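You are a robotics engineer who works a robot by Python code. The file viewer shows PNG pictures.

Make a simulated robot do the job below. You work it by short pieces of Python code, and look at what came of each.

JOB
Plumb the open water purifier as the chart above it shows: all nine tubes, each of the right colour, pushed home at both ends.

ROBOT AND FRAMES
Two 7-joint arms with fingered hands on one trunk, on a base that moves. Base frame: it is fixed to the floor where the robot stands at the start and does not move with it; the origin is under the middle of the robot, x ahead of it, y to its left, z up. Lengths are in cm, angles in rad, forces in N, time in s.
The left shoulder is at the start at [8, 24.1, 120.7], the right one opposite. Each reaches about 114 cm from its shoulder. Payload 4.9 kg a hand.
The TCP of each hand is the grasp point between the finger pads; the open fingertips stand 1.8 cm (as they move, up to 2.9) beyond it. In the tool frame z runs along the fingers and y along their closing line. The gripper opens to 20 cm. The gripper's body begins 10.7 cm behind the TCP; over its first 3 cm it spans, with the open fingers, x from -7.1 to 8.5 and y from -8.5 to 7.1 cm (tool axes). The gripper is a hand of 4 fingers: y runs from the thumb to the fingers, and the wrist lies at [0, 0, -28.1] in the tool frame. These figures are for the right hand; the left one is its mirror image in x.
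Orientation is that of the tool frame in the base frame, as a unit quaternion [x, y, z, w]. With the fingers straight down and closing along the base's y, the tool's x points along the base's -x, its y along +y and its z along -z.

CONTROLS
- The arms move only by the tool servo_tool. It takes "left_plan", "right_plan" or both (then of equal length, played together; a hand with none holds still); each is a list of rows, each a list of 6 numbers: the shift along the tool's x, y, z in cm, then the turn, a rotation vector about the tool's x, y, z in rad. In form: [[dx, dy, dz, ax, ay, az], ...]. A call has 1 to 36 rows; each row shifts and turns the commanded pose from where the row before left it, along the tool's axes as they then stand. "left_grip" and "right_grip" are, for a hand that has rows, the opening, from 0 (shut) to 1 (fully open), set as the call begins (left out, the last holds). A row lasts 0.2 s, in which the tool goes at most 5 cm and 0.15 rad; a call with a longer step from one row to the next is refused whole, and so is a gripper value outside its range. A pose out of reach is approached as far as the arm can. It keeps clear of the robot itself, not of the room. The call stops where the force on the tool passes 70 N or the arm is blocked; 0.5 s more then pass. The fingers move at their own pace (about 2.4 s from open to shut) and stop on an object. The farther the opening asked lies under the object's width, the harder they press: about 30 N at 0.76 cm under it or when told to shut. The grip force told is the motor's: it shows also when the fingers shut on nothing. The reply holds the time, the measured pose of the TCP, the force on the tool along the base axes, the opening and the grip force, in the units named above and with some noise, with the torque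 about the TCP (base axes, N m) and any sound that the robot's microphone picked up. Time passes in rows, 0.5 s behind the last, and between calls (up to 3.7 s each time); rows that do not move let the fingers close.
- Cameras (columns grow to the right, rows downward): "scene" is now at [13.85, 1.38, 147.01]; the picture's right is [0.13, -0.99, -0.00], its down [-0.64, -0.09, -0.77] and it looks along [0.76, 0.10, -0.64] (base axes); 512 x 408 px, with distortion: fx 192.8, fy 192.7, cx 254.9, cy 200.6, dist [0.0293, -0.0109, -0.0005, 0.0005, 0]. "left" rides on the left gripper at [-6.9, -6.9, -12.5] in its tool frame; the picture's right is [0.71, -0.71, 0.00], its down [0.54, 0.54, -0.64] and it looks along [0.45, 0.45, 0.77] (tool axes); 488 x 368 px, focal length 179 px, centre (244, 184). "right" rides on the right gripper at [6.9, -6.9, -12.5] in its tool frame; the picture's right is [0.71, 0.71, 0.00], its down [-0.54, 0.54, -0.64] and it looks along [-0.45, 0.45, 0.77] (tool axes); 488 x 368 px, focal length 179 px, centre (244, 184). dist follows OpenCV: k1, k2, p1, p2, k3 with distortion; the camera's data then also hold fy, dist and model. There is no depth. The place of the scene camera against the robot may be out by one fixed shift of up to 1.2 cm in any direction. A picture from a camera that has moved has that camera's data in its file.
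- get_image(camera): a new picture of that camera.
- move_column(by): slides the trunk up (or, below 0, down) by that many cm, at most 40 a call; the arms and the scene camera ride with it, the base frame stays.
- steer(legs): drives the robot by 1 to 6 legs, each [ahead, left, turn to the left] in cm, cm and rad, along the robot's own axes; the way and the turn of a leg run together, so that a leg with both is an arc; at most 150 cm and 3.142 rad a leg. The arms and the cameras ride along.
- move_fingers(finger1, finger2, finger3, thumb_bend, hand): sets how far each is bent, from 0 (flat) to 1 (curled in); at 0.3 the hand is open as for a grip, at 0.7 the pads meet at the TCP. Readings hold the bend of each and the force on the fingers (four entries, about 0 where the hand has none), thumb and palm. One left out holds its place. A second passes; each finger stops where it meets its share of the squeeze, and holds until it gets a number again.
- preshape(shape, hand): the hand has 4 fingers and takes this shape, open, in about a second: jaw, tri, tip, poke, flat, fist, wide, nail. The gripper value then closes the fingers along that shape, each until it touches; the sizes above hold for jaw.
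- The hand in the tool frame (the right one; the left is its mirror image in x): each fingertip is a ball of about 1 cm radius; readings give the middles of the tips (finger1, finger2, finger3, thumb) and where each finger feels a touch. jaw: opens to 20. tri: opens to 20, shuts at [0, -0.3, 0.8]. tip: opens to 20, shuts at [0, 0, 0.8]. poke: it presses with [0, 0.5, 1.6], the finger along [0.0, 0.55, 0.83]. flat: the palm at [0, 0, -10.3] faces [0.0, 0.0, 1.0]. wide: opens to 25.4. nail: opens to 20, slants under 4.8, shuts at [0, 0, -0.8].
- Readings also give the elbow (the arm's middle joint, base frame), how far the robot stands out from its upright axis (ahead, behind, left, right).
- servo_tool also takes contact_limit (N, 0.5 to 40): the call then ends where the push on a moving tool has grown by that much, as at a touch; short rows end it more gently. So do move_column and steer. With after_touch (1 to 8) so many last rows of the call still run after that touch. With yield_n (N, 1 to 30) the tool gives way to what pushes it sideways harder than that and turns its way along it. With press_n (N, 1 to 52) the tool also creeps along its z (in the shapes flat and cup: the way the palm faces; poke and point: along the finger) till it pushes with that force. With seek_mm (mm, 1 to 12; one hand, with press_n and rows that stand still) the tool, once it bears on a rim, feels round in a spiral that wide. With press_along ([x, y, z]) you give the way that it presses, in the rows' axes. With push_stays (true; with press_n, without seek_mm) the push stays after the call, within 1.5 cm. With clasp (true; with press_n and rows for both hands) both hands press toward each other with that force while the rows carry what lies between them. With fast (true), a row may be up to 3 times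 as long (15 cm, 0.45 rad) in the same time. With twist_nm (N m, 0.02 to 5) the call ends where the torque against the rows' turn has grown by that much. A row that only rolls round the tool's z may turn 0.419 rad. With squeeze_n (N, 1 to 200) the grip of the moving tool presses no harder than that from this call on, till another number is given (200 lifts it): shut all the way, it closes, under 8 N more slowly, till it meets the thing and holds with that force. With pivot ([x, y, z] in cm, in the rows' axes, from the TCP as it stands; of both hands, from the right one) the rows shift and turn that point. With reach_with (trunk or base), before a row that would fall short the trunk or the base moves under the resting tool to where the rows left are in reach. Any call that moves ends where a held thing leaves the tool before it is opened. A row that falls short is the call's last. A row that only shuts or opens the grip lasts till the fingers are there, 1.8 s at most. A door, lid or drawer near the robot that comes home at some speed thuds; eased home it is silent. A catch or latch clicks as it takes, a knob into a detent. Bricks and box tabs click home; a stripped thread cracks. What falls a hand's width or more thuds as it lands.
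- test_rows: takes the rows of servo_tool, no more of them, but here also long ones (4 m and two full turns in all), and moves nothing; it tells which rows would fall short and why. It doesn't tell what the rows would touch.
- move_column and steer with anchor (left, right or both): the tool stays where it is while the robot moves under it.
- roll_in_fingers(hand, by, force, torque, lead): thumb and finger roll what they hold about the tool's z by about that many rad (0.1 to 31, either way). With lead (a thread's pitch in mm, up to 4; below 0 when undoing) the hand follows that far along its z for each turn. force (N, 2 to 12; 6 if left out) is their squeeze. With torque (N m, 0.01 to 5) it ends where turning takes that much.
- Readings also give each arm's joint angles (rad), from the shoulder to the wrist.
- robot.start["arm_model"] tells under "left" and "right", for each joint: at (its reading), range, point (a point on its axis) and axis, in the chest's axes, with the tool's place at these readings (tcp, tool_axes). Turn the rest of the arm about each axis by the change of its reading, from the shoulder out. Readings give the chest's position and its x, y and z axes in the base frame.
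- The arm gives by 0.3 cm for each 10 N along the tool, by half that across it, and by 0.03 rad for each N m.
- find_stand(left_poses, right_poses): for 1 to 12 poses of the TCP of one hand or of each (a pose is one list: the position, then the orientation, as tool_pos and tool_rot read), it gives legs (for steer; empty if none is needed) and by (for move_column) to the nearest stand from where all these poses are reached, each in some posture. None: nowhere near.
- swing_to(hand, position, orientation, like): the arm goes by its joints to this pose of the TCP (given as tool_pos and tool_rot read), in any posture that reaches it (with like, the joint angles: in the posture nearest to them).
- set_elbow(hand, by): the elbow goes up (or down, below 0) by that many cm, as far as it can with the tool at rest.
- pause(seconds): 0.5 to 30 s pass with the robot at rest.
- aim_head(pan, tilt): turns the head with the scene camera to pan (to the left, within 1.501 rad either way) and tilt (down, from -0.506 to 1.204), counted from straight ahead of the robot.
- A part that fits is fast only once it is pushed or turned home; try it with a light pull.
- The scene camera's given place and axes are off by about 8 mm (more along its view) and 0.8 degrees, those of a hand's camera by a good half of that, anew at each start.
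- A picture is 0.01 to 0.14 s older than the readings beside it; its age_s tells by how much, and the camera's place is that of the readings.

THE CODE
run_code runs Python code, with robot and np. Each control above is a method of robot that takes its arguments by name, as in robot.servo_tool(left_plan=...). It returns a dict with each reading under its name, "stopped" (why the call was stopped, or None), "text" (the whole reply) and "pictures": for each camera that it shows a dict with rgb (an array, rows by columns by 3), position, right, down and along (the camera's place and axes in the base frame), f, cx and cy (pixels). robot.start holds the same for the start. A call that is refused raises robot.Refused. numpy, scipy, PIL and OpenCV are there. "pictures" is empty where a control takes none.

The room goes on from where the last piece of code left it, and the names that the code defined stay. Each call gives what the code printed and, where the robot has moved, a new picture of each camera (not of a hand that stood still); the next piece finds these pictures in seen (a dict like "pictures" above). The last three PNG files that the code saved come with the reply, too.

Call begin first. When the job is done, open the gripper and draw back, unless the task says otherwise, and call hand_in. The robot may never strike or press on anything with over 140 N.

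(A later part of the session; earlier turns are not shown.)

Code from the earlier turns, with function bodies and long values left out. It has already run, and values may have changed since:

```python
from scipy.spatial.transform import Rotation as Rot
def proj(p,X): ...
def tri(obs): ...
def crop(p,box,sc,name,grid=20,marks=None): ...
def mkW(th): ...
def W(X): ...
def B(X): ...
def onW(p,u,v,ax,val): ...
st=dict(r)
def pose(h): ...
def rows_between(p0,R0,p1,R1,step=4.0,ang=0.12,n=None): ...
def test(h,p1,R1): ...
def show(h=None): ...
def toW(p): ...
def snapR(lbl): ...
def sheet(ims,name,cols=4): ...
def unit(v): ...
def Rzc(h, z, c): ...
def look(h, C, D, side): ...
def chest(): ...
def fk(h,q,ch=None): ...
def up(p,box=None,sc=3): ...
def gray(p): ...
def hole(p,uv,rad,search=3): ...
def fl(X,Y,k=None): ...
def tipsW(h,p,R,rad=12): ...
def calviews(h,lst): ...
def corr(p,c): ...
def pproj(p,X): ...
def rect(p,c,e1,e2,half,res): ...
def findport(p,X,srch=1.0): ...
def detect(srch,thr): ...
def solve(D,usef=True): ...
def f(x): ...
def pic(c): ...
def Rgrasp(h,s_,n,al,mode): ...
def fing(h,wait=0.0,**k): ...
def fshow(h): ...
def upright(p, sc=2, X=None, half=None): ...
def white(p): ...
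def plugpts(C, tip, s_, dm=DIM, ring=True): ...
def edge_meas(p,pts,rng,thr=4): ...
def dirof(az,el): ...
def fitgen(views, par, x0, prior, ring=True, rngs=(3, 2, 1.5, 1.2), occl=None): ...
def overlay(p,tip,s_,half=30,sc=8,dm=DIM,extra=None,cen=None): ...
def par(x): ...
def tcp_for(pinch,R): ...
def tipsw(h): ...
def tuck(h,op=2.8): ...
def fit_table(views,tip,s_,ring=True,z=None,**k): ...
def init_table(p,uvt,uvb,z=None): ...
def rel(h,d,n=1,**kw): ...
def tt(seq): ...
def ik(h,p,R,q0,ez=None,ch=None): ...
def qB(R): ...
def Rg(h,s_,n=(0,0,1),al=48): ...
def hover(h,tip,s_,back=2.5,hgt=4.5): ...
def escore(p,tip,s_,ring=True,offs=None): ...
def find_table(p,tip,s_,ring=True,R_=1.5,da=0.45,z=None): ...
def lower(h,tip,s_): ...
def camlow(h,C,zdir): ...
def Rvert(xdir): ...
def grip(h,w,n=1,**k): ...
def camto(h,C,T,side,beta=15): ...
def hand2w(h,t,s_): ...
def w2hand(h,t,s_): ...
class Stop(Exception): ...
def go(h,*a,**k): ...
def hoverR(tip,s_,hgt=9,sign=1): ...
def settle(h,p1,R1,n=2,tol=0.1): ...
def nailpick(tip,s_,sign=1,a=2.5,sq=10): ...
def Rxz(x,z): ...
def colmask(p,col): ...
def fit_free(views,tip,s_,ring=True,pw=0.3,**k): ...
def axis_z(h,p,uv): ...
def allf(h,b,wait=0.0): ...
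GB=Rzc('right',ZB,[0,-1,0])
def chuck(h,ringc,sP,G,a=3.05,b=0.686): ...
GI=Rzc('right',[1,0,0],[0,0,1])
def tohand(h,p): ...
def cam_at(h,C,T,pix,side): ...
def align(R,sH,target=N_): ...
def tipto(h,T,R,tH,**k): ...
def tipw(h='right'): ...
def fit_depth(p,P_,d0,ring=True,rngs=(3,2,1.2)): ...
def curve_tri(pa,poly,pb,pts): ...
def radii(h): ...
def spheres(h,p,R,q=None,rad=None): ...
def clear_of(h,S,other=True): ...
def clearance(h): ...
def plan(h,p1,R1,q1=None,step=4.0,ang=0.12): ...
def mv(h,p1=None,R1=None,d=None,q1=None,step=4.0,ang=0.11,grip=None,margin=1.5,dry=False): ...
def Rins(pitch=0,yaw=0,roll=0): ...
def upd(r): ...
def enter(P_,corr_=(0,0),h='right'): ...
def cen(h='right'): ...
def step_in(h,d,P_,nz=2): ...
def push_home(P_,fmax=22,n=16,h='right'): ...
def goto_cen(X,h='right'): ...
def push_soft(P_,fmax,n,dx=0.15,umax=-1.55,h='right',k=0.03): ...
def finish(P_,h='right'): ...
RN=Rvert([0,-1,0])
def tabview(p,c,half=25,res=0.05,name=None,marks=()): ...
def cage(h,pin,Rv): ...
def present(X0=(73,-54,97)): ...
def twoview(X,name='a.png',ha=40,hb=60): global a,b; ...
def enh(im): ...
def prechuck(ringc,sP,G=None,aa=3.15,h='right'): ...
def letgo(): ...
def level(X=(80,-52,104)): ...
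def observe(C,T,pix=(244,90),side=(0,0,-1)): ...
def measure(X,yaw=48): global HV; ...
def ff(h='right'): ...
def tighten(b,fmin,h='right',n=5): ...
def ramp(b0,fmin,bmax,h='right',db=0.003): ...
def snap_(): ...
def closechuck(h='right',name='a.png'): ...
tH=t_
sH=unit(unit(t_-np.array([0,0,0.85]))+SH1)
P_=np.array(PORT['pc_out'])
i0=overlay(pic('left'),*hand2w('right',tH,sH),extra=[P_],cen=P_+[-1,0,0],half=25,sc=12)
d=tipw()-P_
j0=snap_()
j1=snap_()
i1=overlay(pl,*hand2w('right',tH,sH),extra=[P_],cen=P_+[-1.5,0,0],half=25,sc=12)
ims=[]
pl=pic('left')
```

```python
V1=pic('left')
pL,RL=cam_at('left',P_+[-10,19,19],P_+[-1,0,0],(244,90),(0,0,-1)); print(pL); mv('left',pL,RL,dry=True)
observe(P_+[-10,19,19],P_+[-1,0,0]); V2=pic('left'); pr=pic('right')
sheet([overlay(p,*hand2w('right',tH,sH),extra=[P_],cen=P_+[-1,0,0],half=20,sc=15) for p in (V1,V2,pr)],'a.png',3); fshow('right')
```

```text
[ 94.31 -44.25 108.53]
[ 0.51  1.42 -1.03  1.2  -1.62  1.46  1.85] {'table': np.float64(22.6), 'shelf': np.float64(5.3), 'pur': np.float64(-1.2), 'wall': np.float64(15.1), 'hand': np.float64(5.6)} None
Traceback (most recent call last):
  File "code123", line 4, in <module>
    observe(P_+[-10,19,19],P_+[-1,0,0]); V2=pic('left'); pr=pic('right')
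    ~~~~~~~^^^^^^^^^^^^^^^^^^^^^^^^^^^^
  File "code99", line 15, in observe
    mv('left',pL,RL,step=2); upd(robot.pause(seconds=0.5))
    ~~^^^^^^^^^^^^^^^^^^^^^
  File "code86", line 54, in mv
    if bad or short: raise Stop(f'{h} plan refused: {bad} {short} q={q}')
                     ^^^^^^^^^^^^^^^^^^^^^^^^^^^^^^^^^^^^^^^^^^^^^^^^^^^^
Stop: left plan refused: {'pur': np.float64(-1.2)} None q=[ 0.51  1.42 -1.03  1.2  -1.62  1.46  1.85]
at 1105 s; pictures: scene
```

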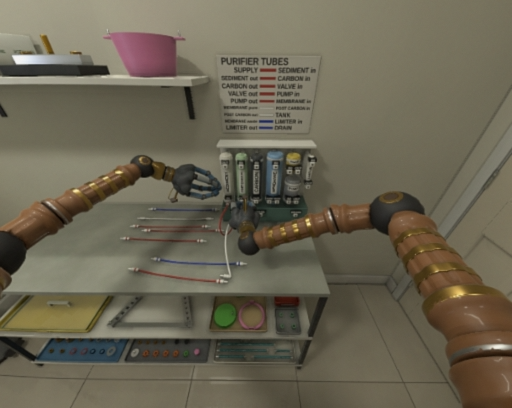

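```python
for C,side in [([-12,19,19],(0.5,0,-1)),([-10,19,19],(1,0,-1)),([-8,19,19],(1,0,-0.3)),([-8,12,24],(1,0,0)),([-10,20,16],(0.6,0,-1))]:
    pL,RL=cam_at('left',P_+C,P_+[-1,0,0],(244,90),side); print(C,side,pL)
    try: mv('left',pL,RL,dry=True)
    except Exception as e: print(e)
```

```text
[-12, 19, 19] (0.5, 0, -1) [ 89.53 -45.03 107.86]
[ 0.7   1.43 -1.21  1.6  -1.71  1.24  1.58] {'table': np.float64(21.9), 'shelf': np.float64(13.5), 'pur': np.float64(1.7), 'wall': np.float64(18.3), 'hand': np.float64(3.5)} None
[-10, 19, 19] (1, 0, -1) [ 87.69 -44.59 105.73]
[ 0.8   1.44 -1.31  1.71 -1.69  1.08  1.09] {'table': np.float64(21.1), 'shelf': np.float64(15.6), 'pur': np.float64(2.1), 'wall': np.float64(18.4), 'hand': np.float64(2.6)} None
[-8, 19, 19] (1, 0, -0.3) [ 86.94 -42.58 103.15]
[ 0.89  1.45 -1.42  1.73 -1.56  0.9   0.43] {'table': np.float64(20.5), 'shelf': np.float64(17.1), 'pur': np.float64(2.3), 'wall': np.float64(18.2), 'hand': np.float64(1.8)} None
[-8, 12, 24] (1, 0, 0) [ 86.77 -44.47 104.11]
[ 0.76  1.44 -1.31  1.74 -1.81  1.22  0.28] {'table': np.float64(20.8), 'shelf': np.float64(13.6), 'pur': np.float64(2.0), 'wall': np.float64(18.1), 'hand': np.float64(1.0)} None
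[-10, 20, 16] (0.6, 0, -1) [ 89.84 -44.68 105.88]
[ 0.77  1.44 -1.31  1.59 -1.57  1.06  1.36] {'table': np.float64(21.4), 'shelf': np.float64(15.2), 'pur': np.float64(1.8), 'wall': np.float64(18.3), 'hand': np.float64(2.5)} None
at 1105 s; pictures: scene
```

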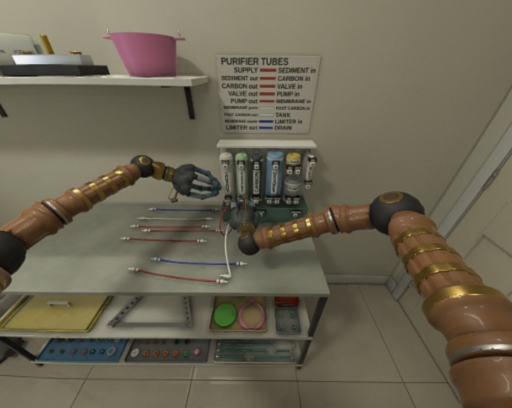

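```python
pL,RL=cam_at('left',P_+[-12,20,20],P_+[-1,0,0],(244,90),(0.5,0,-1)); mv('left',pL,RL,step=2); upd(robot.pause(seconds=0.5))
V2=pic('left'); pr=pic('right')
sheet([overlay(p,*hand2w('right',tH,sH),extra=[P_],cen=P_+[-1,0,0],half=20,sc=15) for p in (V1,V2,pr)],'a.png',3); fshow('right')
```

```text
[0.7, 0.68, 0.67, 0.67] [[1.16, -0.06, 0.7], [0.52, 1.39, 0.92], [-1.59, -0.34, 0.77], [-0.03, -1.44, 0.72]] [2.2, 3.1, 2.5, 0.0, 1.0, 0.1] 0.35 {'right_touch': [[0.64, 0.11, 0.8], [0.34, 0.67, 0.96], [-0.94, -0.19, 0.65], [0.02, -0.73, 0.74]]}
at 1107 s; pictures: scene, left, a.png
```

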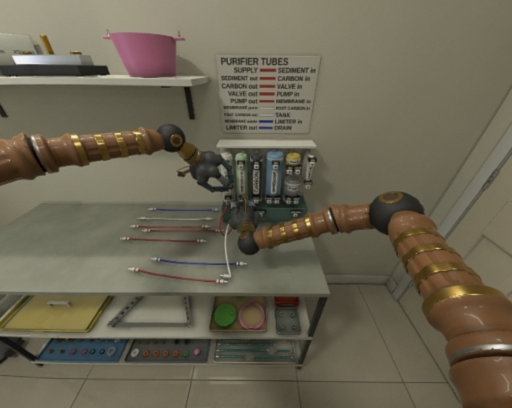

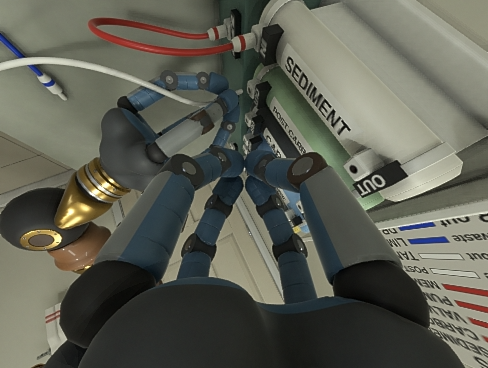

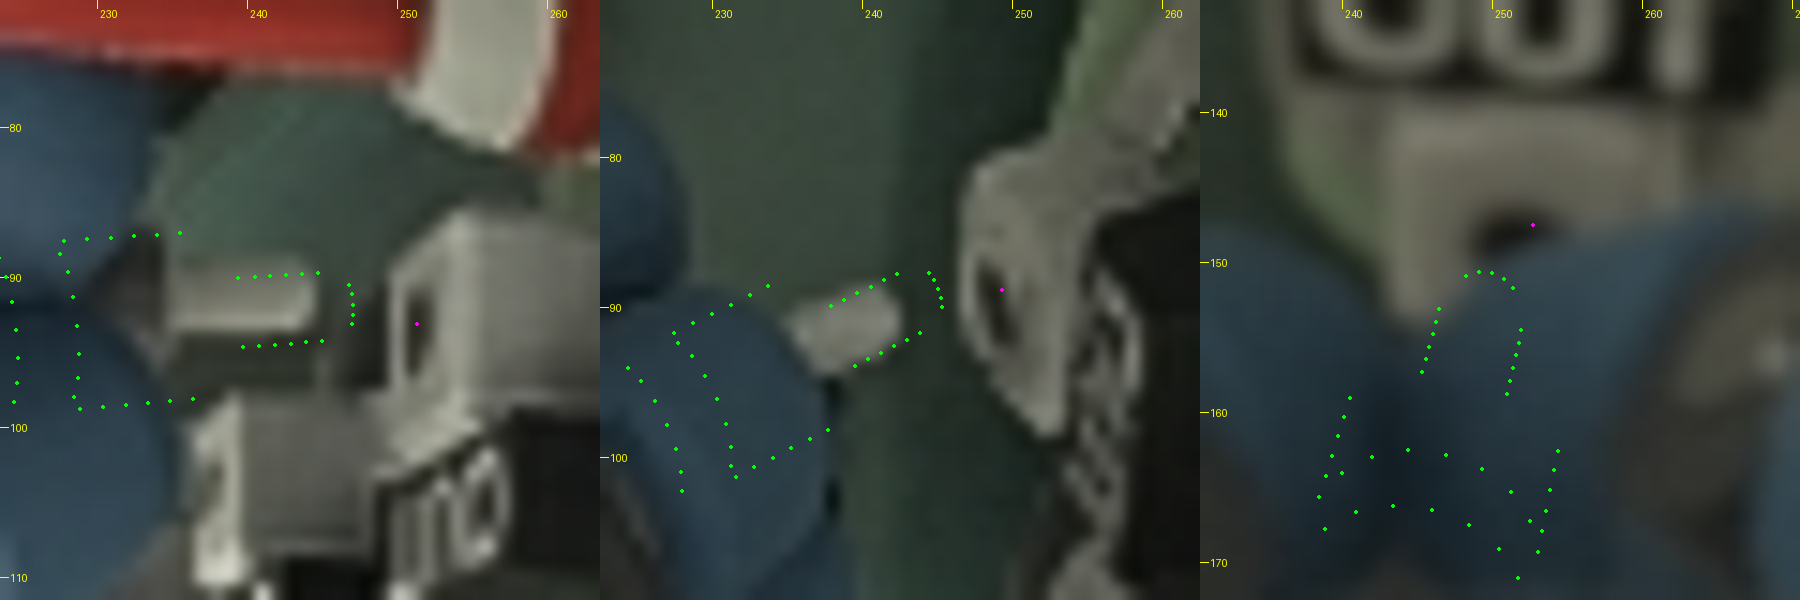

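```python
H_,e=tri([(V1,251.3,93.7),(V2,248.6,89.7)]); T_,e2=tri([(V1,243.8,91.1),(V2,241.5,90.4)]); print(H_-P_,e,T_-P_,e2,T_-H_, tipw()-P_)
S_,e3=tri([(V1,234.5,91.3),(V2,234.5,93.6)]); print(S_-P_,e3,unit(T_-S_)); print(cen()-P_)
```

```text
[-0.05 -0.06  0.05] [array([-0.5, -0.2]), array([ 0.5, -0.2])] [-1.21  0.04 -0.15] [array([-0.3, -0.1]), array([ 0.3, -0.1])] [-1.16  0.11 -0.2 ] [-0.84  0.23 -0.03]
[-2.54  0.07  0.02] [array([0.2, 0.1]), array([-0.2,  0.1])] [ 0.99 -0.02 -0.13]
[-3.93  0.22  0.43]
at 1107 s; pictures: none, as the robot has not moved
```

```python
p,R=pose('right'); tH=R.T@(P_+T_-H_-p); sH=R.T@unit([1,-0.02,-0.1]); print(tH,sH)
def goto_tip(X,n=3,tol=0.05):
    for i in range(n):
        d=np.array(X)-tipw()
        if np.linalg.norm(d)<tol: break
        rel('right',d*(1 if i==0 else 0.7),max(1,int(np.linalg.norm(d)/0.4))); 
    print('tip',tipw()-P_)
def lv(sc=15,half=20): return overlay(pic('left'),*hand2w('right',tH,sH),extra=[P_],cen=P_+[-1,0,0],half=half,sc=sc)
def creep(P_,dmax=0.7,fmax=1.6,dx=0.1,off=(0,0)):
    for i in range(14):
        d=tipw()-P_; lat=np.clip((np.array(off)-d[1:])*0.5,-0.06,0.06)
        p,R=pose('right'); row=[float(x) for x in R.T@np.array([dx,lat[0],lat[1]])]+[0,0,0]
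        upd(robot.servo_tool(right_plan=[row]+[[0]*6]*3))
        F=W(st.get('right_mean force',st['right_wrist_force'])); d=tipw()-P_; print(d,F,ff())
        if F[0]<-fmax or d[0]>dmax: break
    return d,F
goto_tip(P_+[-0.45,0,0]); i0=lv()
creep(P_); i1=lv(); sheet([i0,i1],'a.png',2)
```

```text
[0.28 0.52 3.64] [0.17 0.08 0.98]
tip [-0.49  0.14 -0.1 ]
[-0.36 -0.08 -0.09] [-0.11  0.12 -0.53] [2.3 3.1 2.4 1.1]
[-0.25  0.05  0.06] [-0.45  0.05 -0.1 ] [2.3 3.1 2.6 1.2]
[-0.13 -0.04 -0.03] [-0.12 -0.28 -0.03] [2.3 3.2 2.5 1.1]
[-0.05  0.07  0.08] [-0.09  0.39  0.14] [2.3 3.  2.5 1.1]
[ 0.08 -0.01 -0.06] [-0.08 -0.12 -0.33] [2.3 3.1 2.4 1.2]
[ 0.12  0.04 -0.07] [-0.86  0.15 -0.3 ] [2.  2.7 1.6 1.6]
[0.05 0.05 0.17] [-0.62 -0.14 -0.37] [1.9 2.8 1.6 1.5]
[ 0.22 -0.02 -0.08] [-1.98 -0.47 -0.28] [1.8 2.5 2.1 1.7]
at 1116 s; pictures: scene, right, a.png
```

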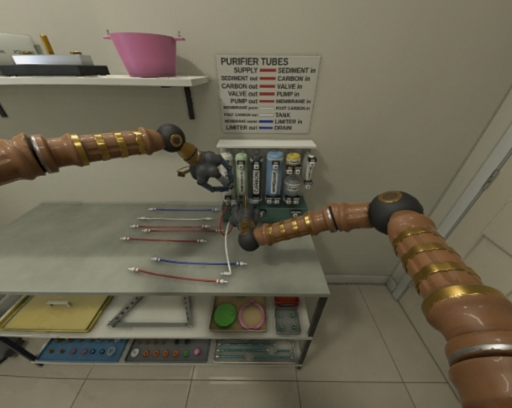

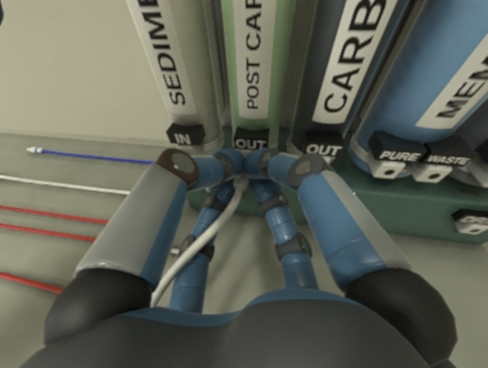

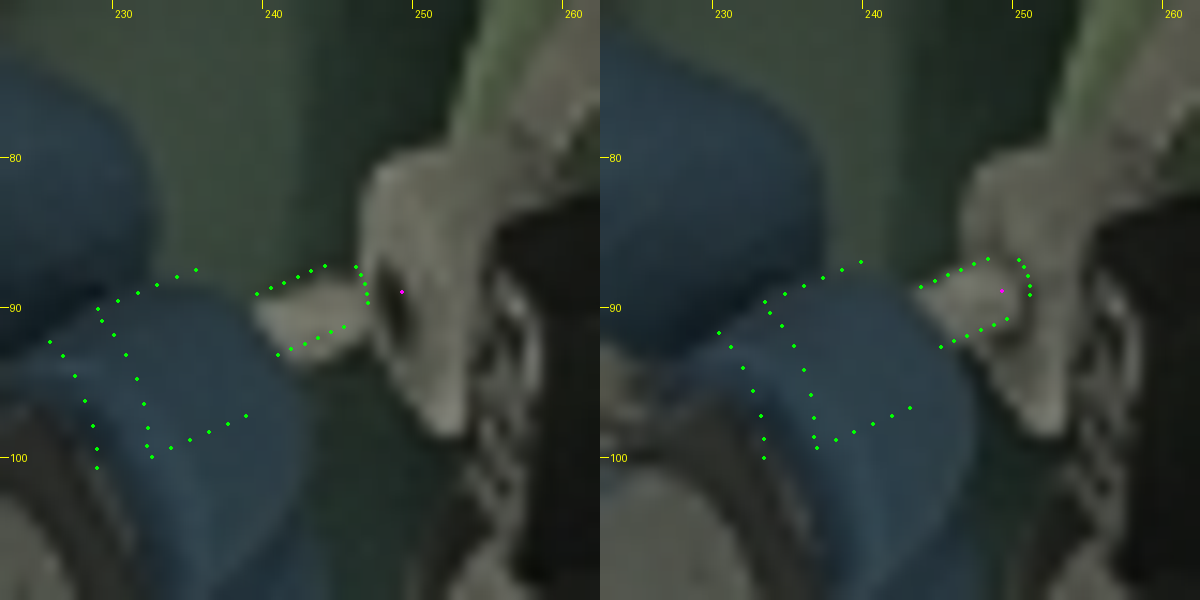

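```python
F,r=step_in('right',[0.0,-0.1,-0.05],P_,3); print(tipw()-P_)
for i in range(5):
    lat=np.clip(F[1:]*0.1,-0.06,0.06)
    F,r=step_in('right',[0.1 if F[0]>-2.6 else 0.0,lat[0],lat[1]],P_,3); print('   ',tipw()-P_)
    if tipw()[0]-P_[0]>0.6: break
sheet([lv(),snap_()],'a.png',2)
```

```text
[-2.45  0.16  0.71] [-0.15 -0.08 -0.48] [1.9, 2.3, 2.3, 1.4]
[0.32 0.05 0.08]
[-2.49 -0.01  0.67] [-1.22 -0.18  0.16] [2.1, 2.6, 2.4, 1.3]
    [ 0.29 -0.12  0.04]
STOPPED: stopped in row 4 (right hand): the held thing left the tool; the commanded pose is now the measured one
[-2.25 -0.14  0.61] [-0.71  0.5   0.14] [1.4, 1.4, 1.0, 1.0]
    [ 0.53 -0.25 -0.02]
[-2.26 -0.05  0.59] [-0.69 -0.   -0.13] [1.2, 0.0, 0.9, 0.4]
    [ 0.52 -0.16 -0.04]
[-2.24 -0.06  0.57] [ 0.13  0.07 -0.27] [0.1, 0.0, 0.9, 0.7]
    [ 0.53 -0.17 -0.06]
[-2.06 -0.06  0.55] [-0.22 -0.33 -0.26] [1.1, 0.9, 1.3, 1.2]
    [ 0.72 -0.17 -0.08]
at 1126 s; pictures: scene, right, a.png
```

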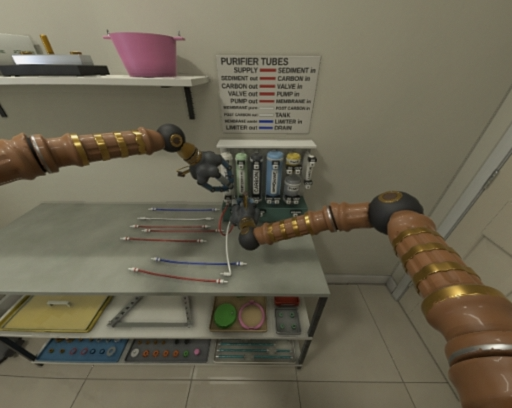

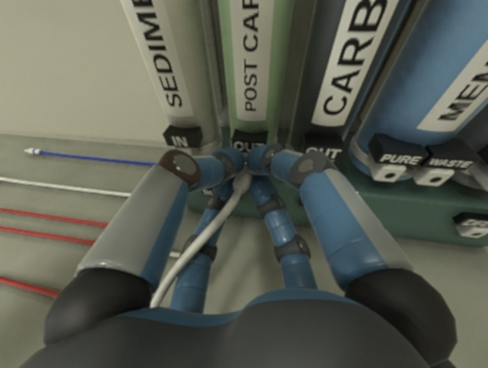

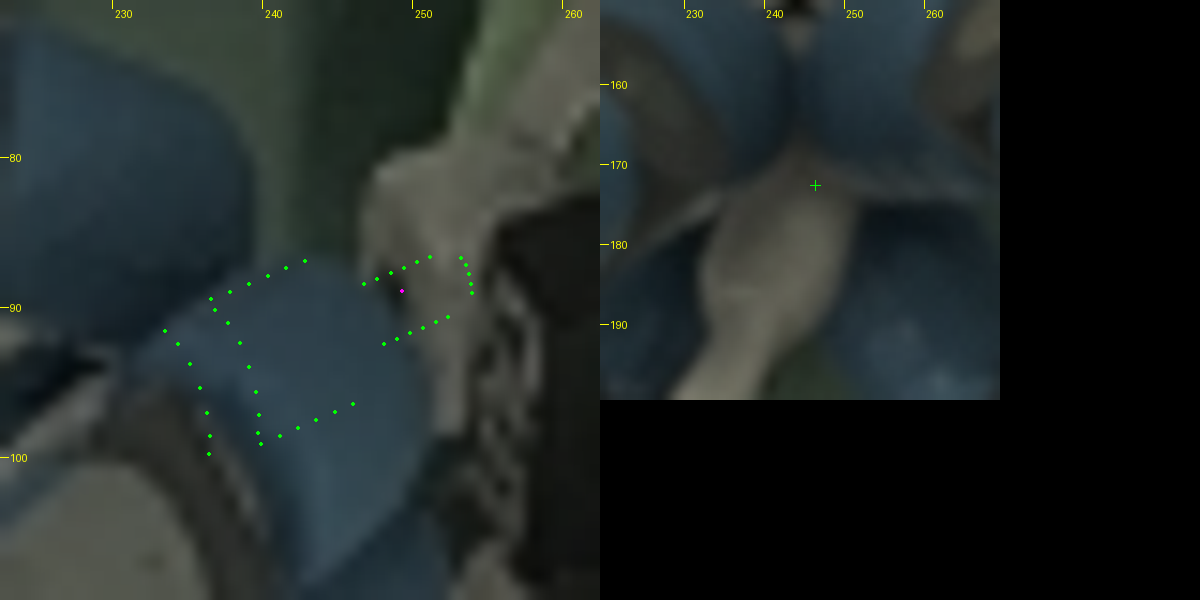

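```python
pL,RL=cam_at('left',P_+[-8,26,7],P_+[-1,0,0],(244,90),(0,0,-1)); mv('left',pL,RL,step=2); upd(robot.pause(seconds=0.5))
sheet([lv(half=25,sc=14),snap_()],'a.png',2); fshow('right'); print(cen()-P_)
```

```text
Traceback (most recent call last):
  File "code129", line 2, in <module>
    pL,RL=cam_at('left',P_+[-8,26,7],P_+[-1,0,0],(244,90),(0,0,-1)); mv('left',pL,RL,step=2); upd(robot.pause(seconds=0.5))
                                                                     ~~^^^^^^^^^^^^^^^^^^^^^
  File "code86", line 54, in mv
    if bad or short: raise Stop(f'{h} plan refused: {bad} {short} q={q}')
                     ^^^^^^^^^^^^^^^^^^^^^^^^^^^^^^^^^^^^^^^^^^^^^^^^^^^^
Stop: left plan refused: {'pur': np.float64(0.8)} None q=[ 0.63  1.9  -2.27  1.14  0.36  0.94  0.56]
at 1130 s; pictures: scene
```

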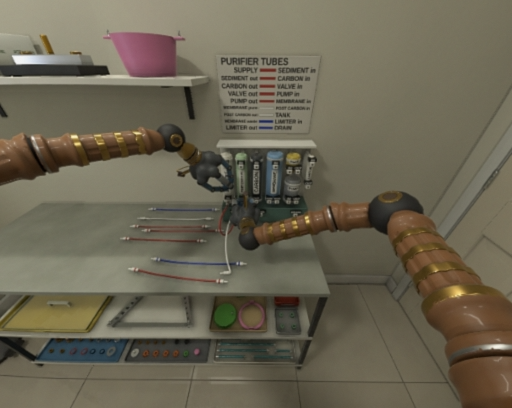

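```python
pL,RL=cam_at('left',P_+[-10,26,8],P_+[-1,0,0],(244,90),(0,0,-1)); print(pL)
mv('left',pL+[-2,3,2],RL,step=2); mv('left',pL,RL,step=2); upd(robot.pause(seconds=0.5))
sheet([lv(half=25,sc=14),snap_()],'a.png',2); fshow('right'); print(cen()-P_)
```

```text
[ 92.92 -38.29 104.63]
[0.68, 0.68, 0.68, 0.68] [[1.45, 0.11, 0.85], [-0.03, 1.49, 0.83], [-1.37, 0.03, 0.82], [0.04, -1.49, 0.88]] [0.0, 0.1, 0.1, 0.1, 0.1, 0.0] 0.65 {}
[-2.03 -0.08  0.55]
at 1133 s; pictures: scene, left, a.png
```

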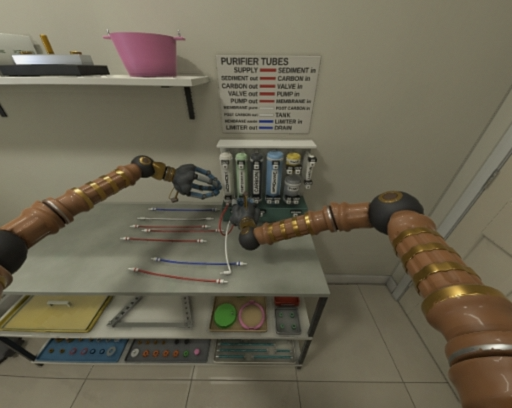

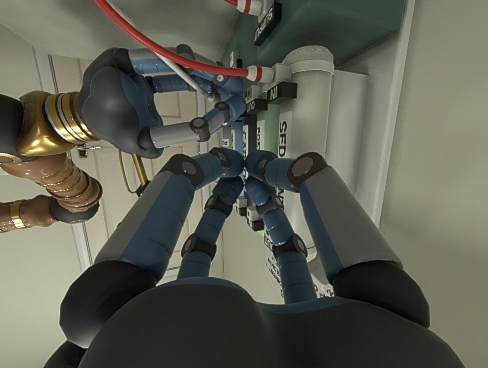

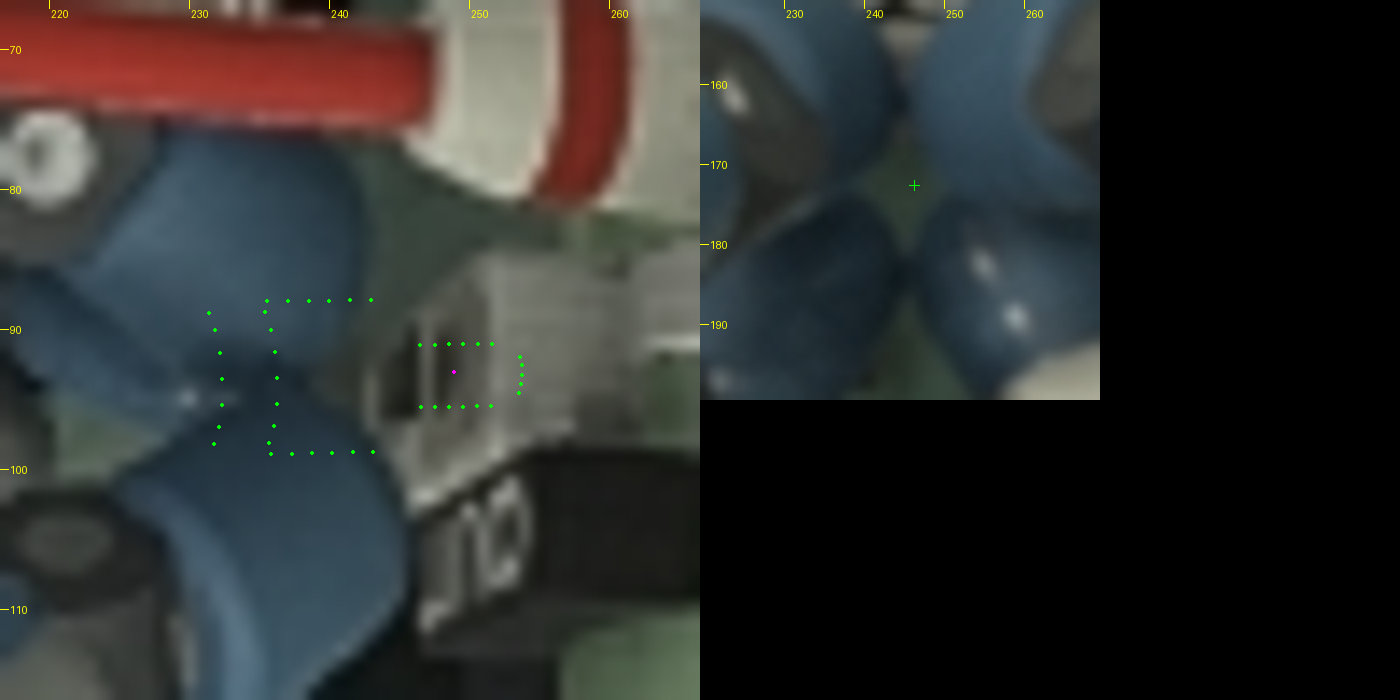

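```python
a=pic('left'); b=pic('right'); s=pic('scene')
crop(a,(60,0,300,180),4,'a.png',grid=20); crop(b,(0,0,488,368),2,'b.png',grid=40); crop(s,(170,170,330,300),6,'c.png',grid=20)
```

```text
at 1133 s; pictures: a.png, b.png, c.png
```

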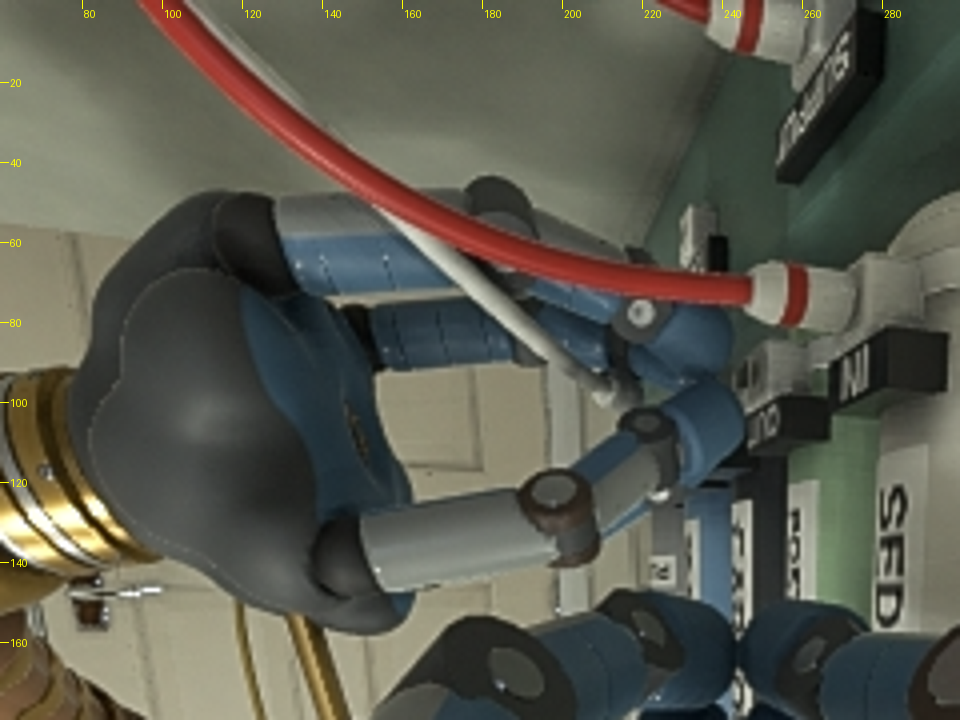

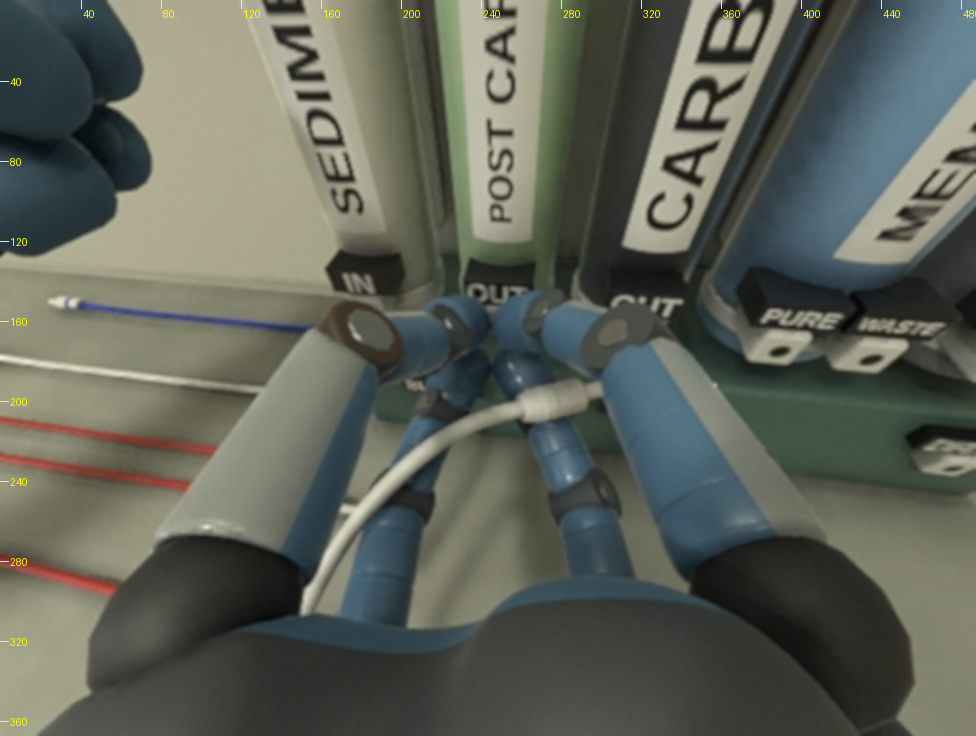

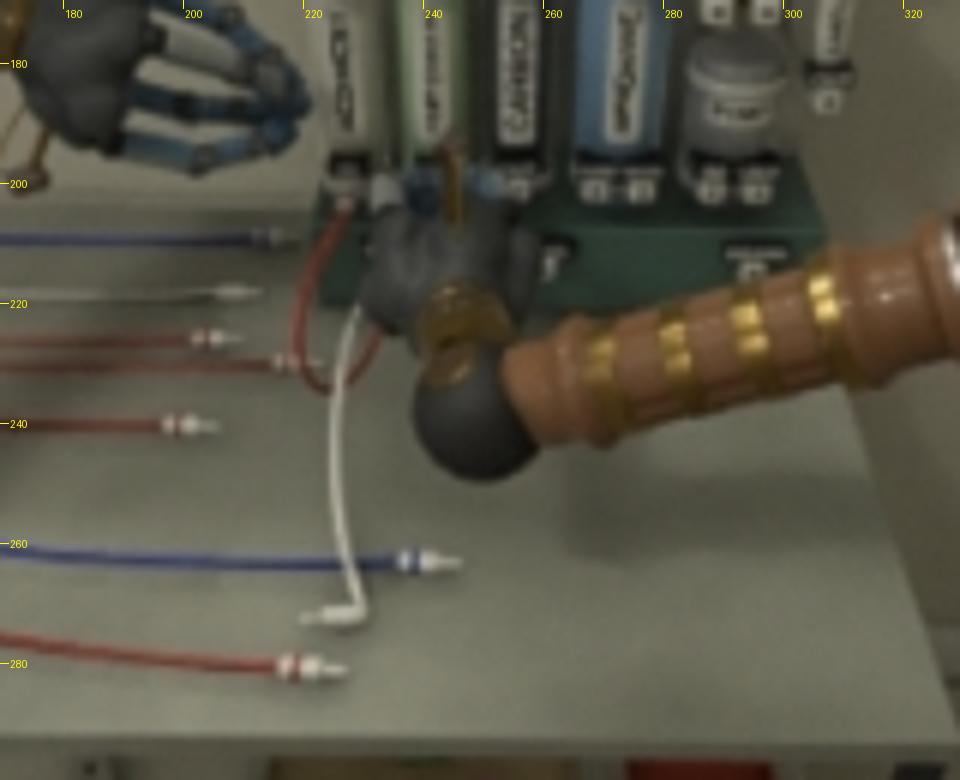

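```python
mv('left',d=[-6,12,6],step=2)
allf('right',0.69)
p,R=pose('right'); print(p)
R45=Rot.from_rotvec([0,np.radians(45),0]).as_matrix()@GI
mv('right',p+[-4,0,0],step=1,margin=0.3)
mv('right',[88,-51,95],R45,step=1,ang=0.06)
upd(robot.pause(seconds=0.5)); fshow('right')
b=pic('right'); crop(b,(100,80,400,330),3,'b.png',grid=40)
```

```text
[ 94.94 -49.71  94.72]
[0.69, 0.68, 0.68, 0.69] [[1.3, 0.03, 0.75], [0.02, 1.32, 0.91], [-1.37, -0.03, 0.95], [0.01, -1.27, 0.83]] [0.0, 0.0, 0.0, 0.0, 0.0, 0.0] 0.35 {}
at 1141 s; pictures: scene, right, left, b.png
```

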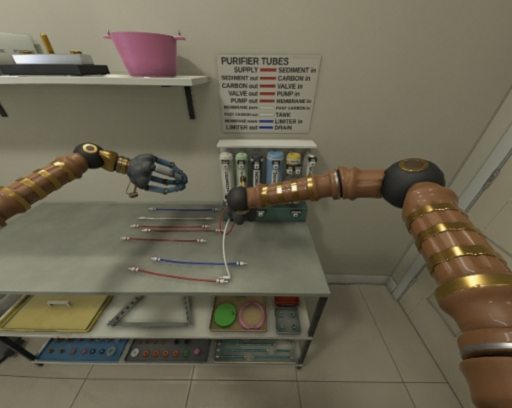

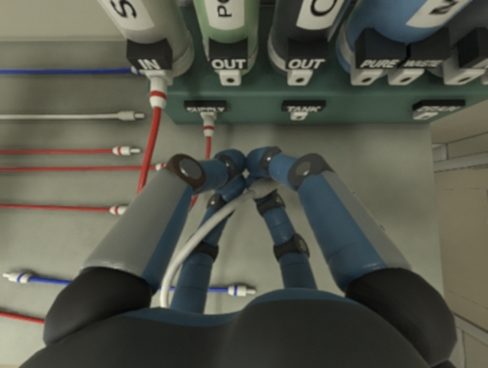

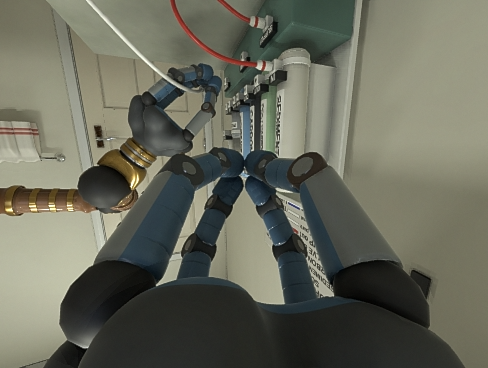

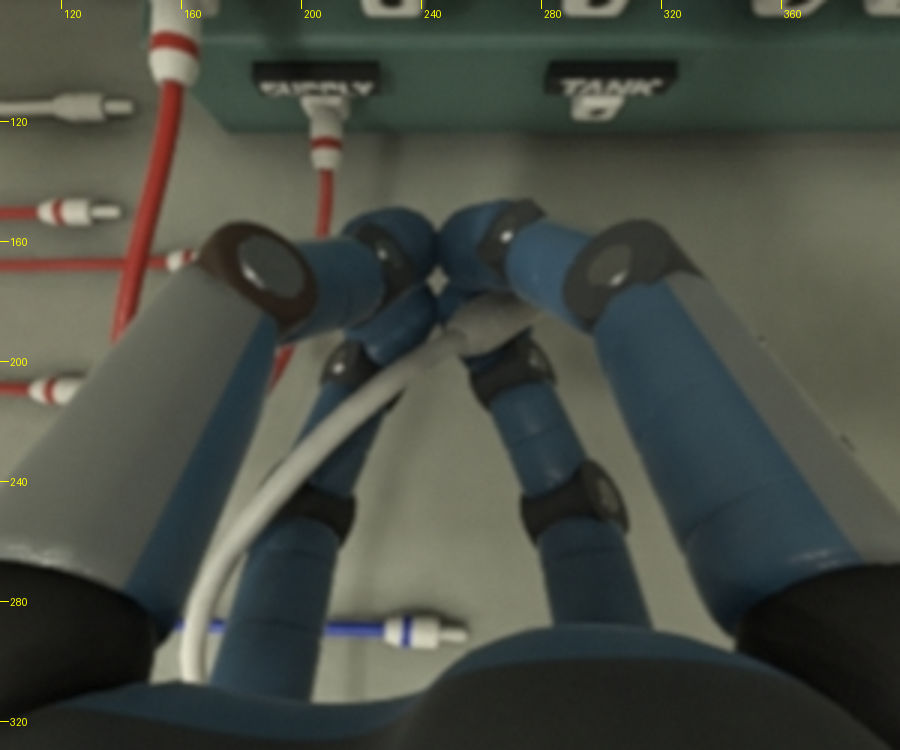

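```python
R90=Rot.from_rotvec([0,np.radians(88),0]).as_matrix()@GI
mv('right',[80,-55,94],R90,step=1,ang=0.06)
upd(robot.pause(seconds=0.5)); fshow('right')
b=pic('right'); crop(b,(100,80,400,330),3,'b.png',grid=40); s=pic('scene'); crop(s,(170,170,330,300),6,'c.png',grid=20)
```

```text
[0.69, 0.68, 0.68, 0.69] [[1.3, 0.03, 0.75], [0.02, 1.32, 0.91], [-1.37, -0.03, 0.95], [0.01, -1.27, 0.83]] [0.0, 0.0, 0.1, 0.1, 0.0, 0.0] 0.35 {}
at 1145 s; pictures: scene, right, b.png, c.png
```

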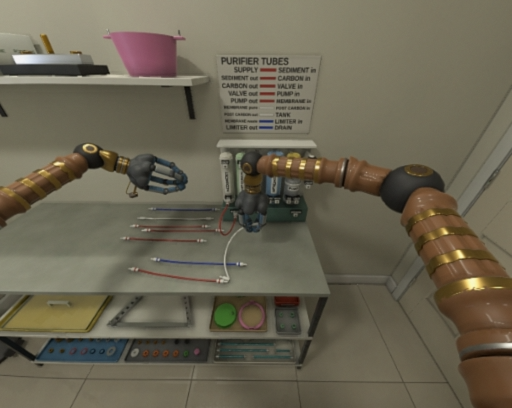

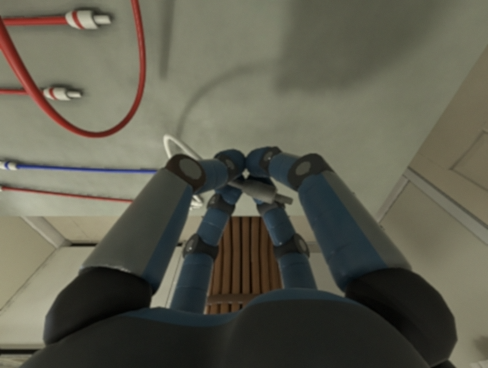

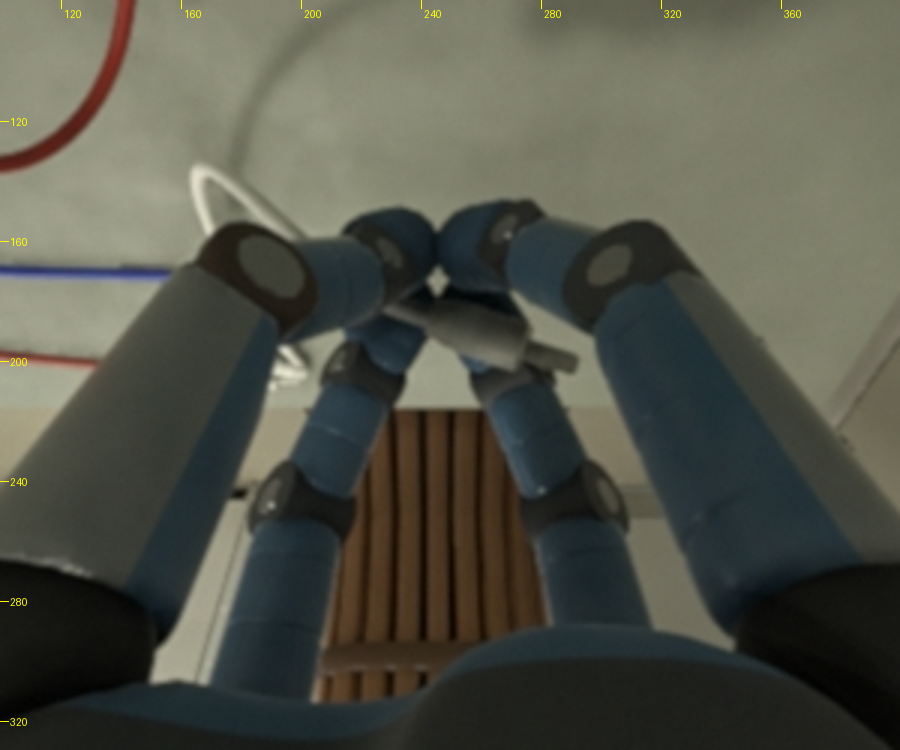

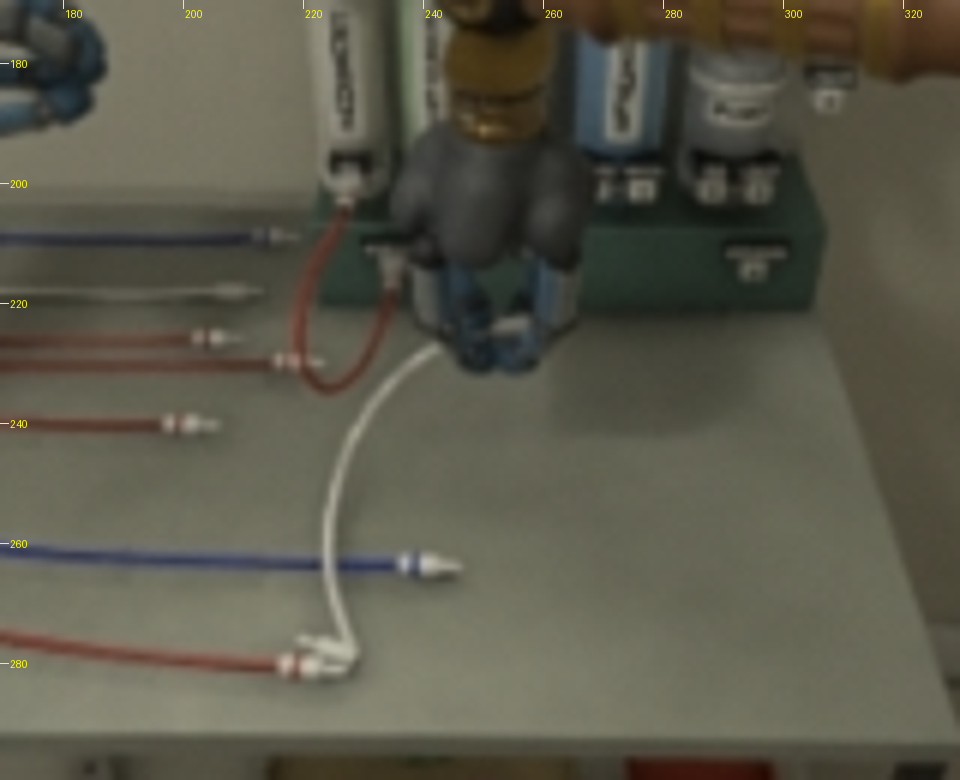

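```python
mv('right',[74,-66,95],R90,step=1.2)
mv('right',[70,-73,92],R90,step=1.2)
mv('right',[70,-76,85],R90,step=1.0)
upd(robot.pause(seconds=0.5)); fshow('right')
b=pic('right'); crop(b,(0,0,488,368),2,'b.png',grid=40); s=pic('scene'); crop(s,(190,190,350,310),6,'c.png',grid=20)
```

```text
STOPPED: stopped in row 4 (right hand): the held thing left the tool; the commanded pose is now the measured one
Traceback (most recent call last):
  File "code134", line 2, in <module>
    mv('right',[74,-66,95],R90,step=1.2)
    ~~^^^^^^^^^^^^^^^^^^^^^^^^^^^^^^^^^^
  File "code86", line 60, in mv
    if r['stopped']: raise Stop(r['stopped'])
                     ^^^^^^^^^^^^^^^^^^^^^^^^
Stop: stopped in row 4 (right hand): the held thing left the tool; the commanded pose is now the measured one
at 1146 s; pictures: scene, right
```

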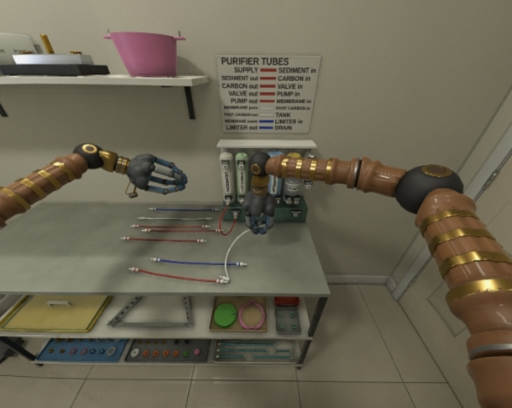

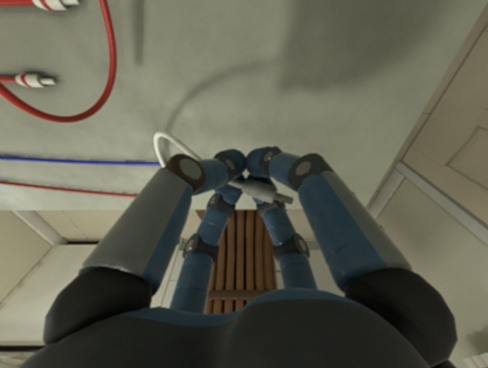

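```python
def mvr(h,*a,**k):
    for i in range(4):
        try: return mv(h,*a,**k)
        except Stop as e:
            if 'held thing' not in str(e): raise
mvr('right',[74,-66,95],R90,step=1.2)
mvr('right',[70,-73,92],R90,step=1.2)
mvr('right',[70,-76,85],R90,step=1.0)
upd(robot.pause(seconds=0.5)); fshow('right')
b=pic('right'); crop(b,(0,0,488,368),2,'b.png',grid=40); s=pic('scene'); crop(s,(190,190,350,310),6,'c.png',grid=20)
```

```text
STOPPED: stopped in row 4 (right hand): the held thing left the tool; the commanded pose is now the measured one
STOPPED: stopped in row 5 (right hand): the held thing left the tool; the commanded pose is now the measured one
STOPPED: stopped in row 3 (right hand): the held thing left the tool; the commanded pose is now the measured one
[0.69, 0.68, 0.68, 0.69] [[1.3, 0.03, 0.75], [0.02, 1.32, 0.91], [-1.37, -0.03, 0.95], [0.01, -1.27, 0.83]] [0.0, 0.0, 0.0, 0.0, 0.1, 0.0] 0.35 {}
at 1157 s; pictures: scene, right, b.png, c.png
```

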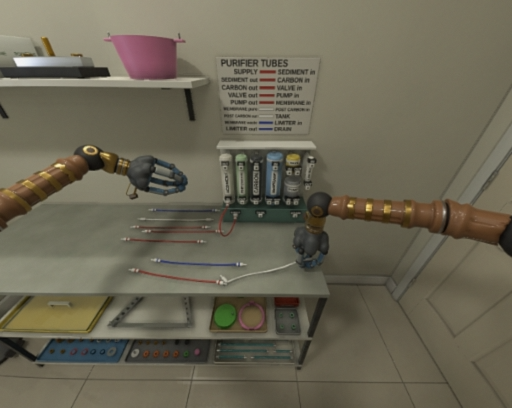

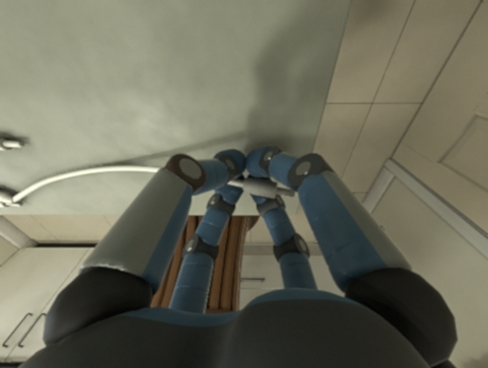

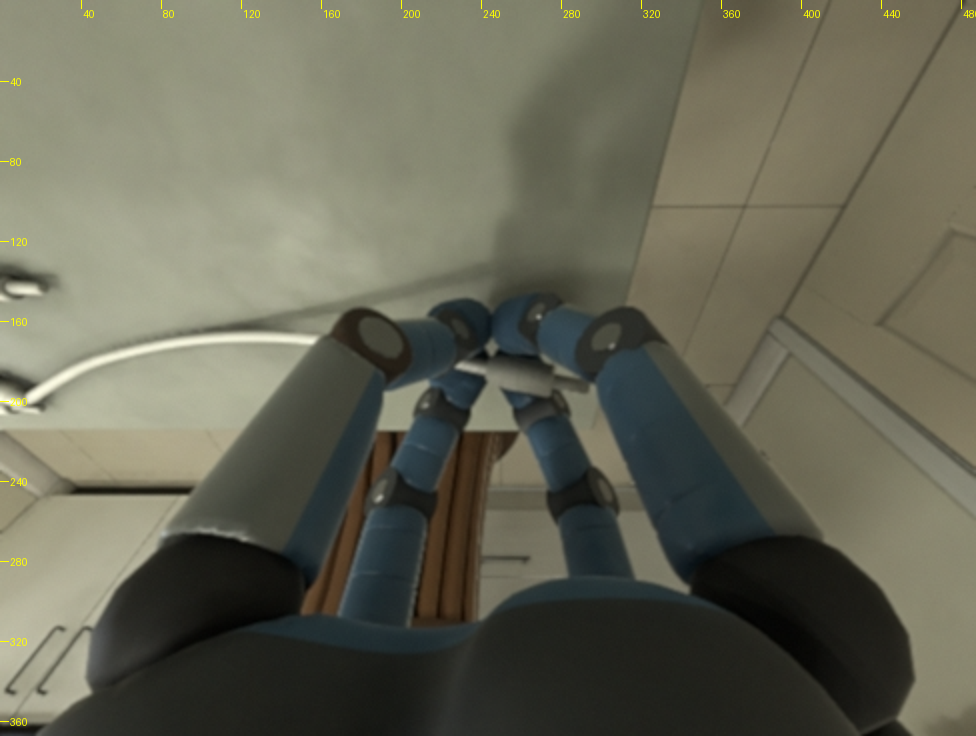

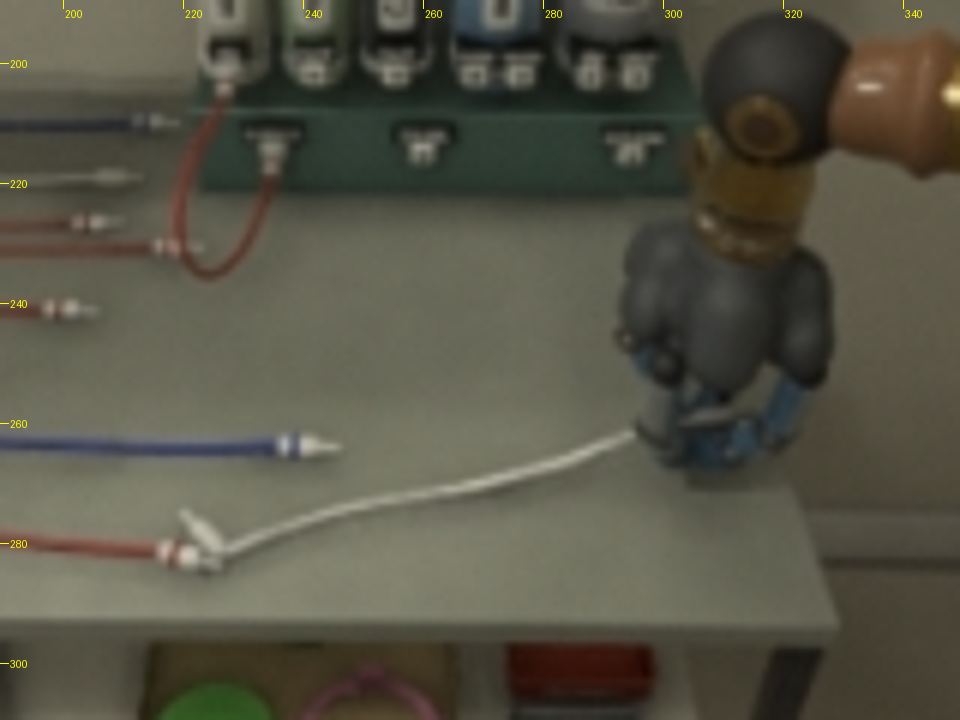

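```python
mvr('right',[71,-75.5,82.3],R90,step=0.7,margin=0.0)
for bb in (0.66,0.63,0.58): allf('right',bb,0.5)
rel('right',[0,0,3],4); rel('right',[0,0,9],5)
mv('right',[62,-75,100],GB)
mv('left',[70,-50,102],RN)
upd(robot.preshape(shape='nail',hand='left')); grip('left',2.2,3)
tabview(pic('left'),[68,-58],name='a.png')
```

```text
at 1180 s; pictures: scene, right, left, a.png
```

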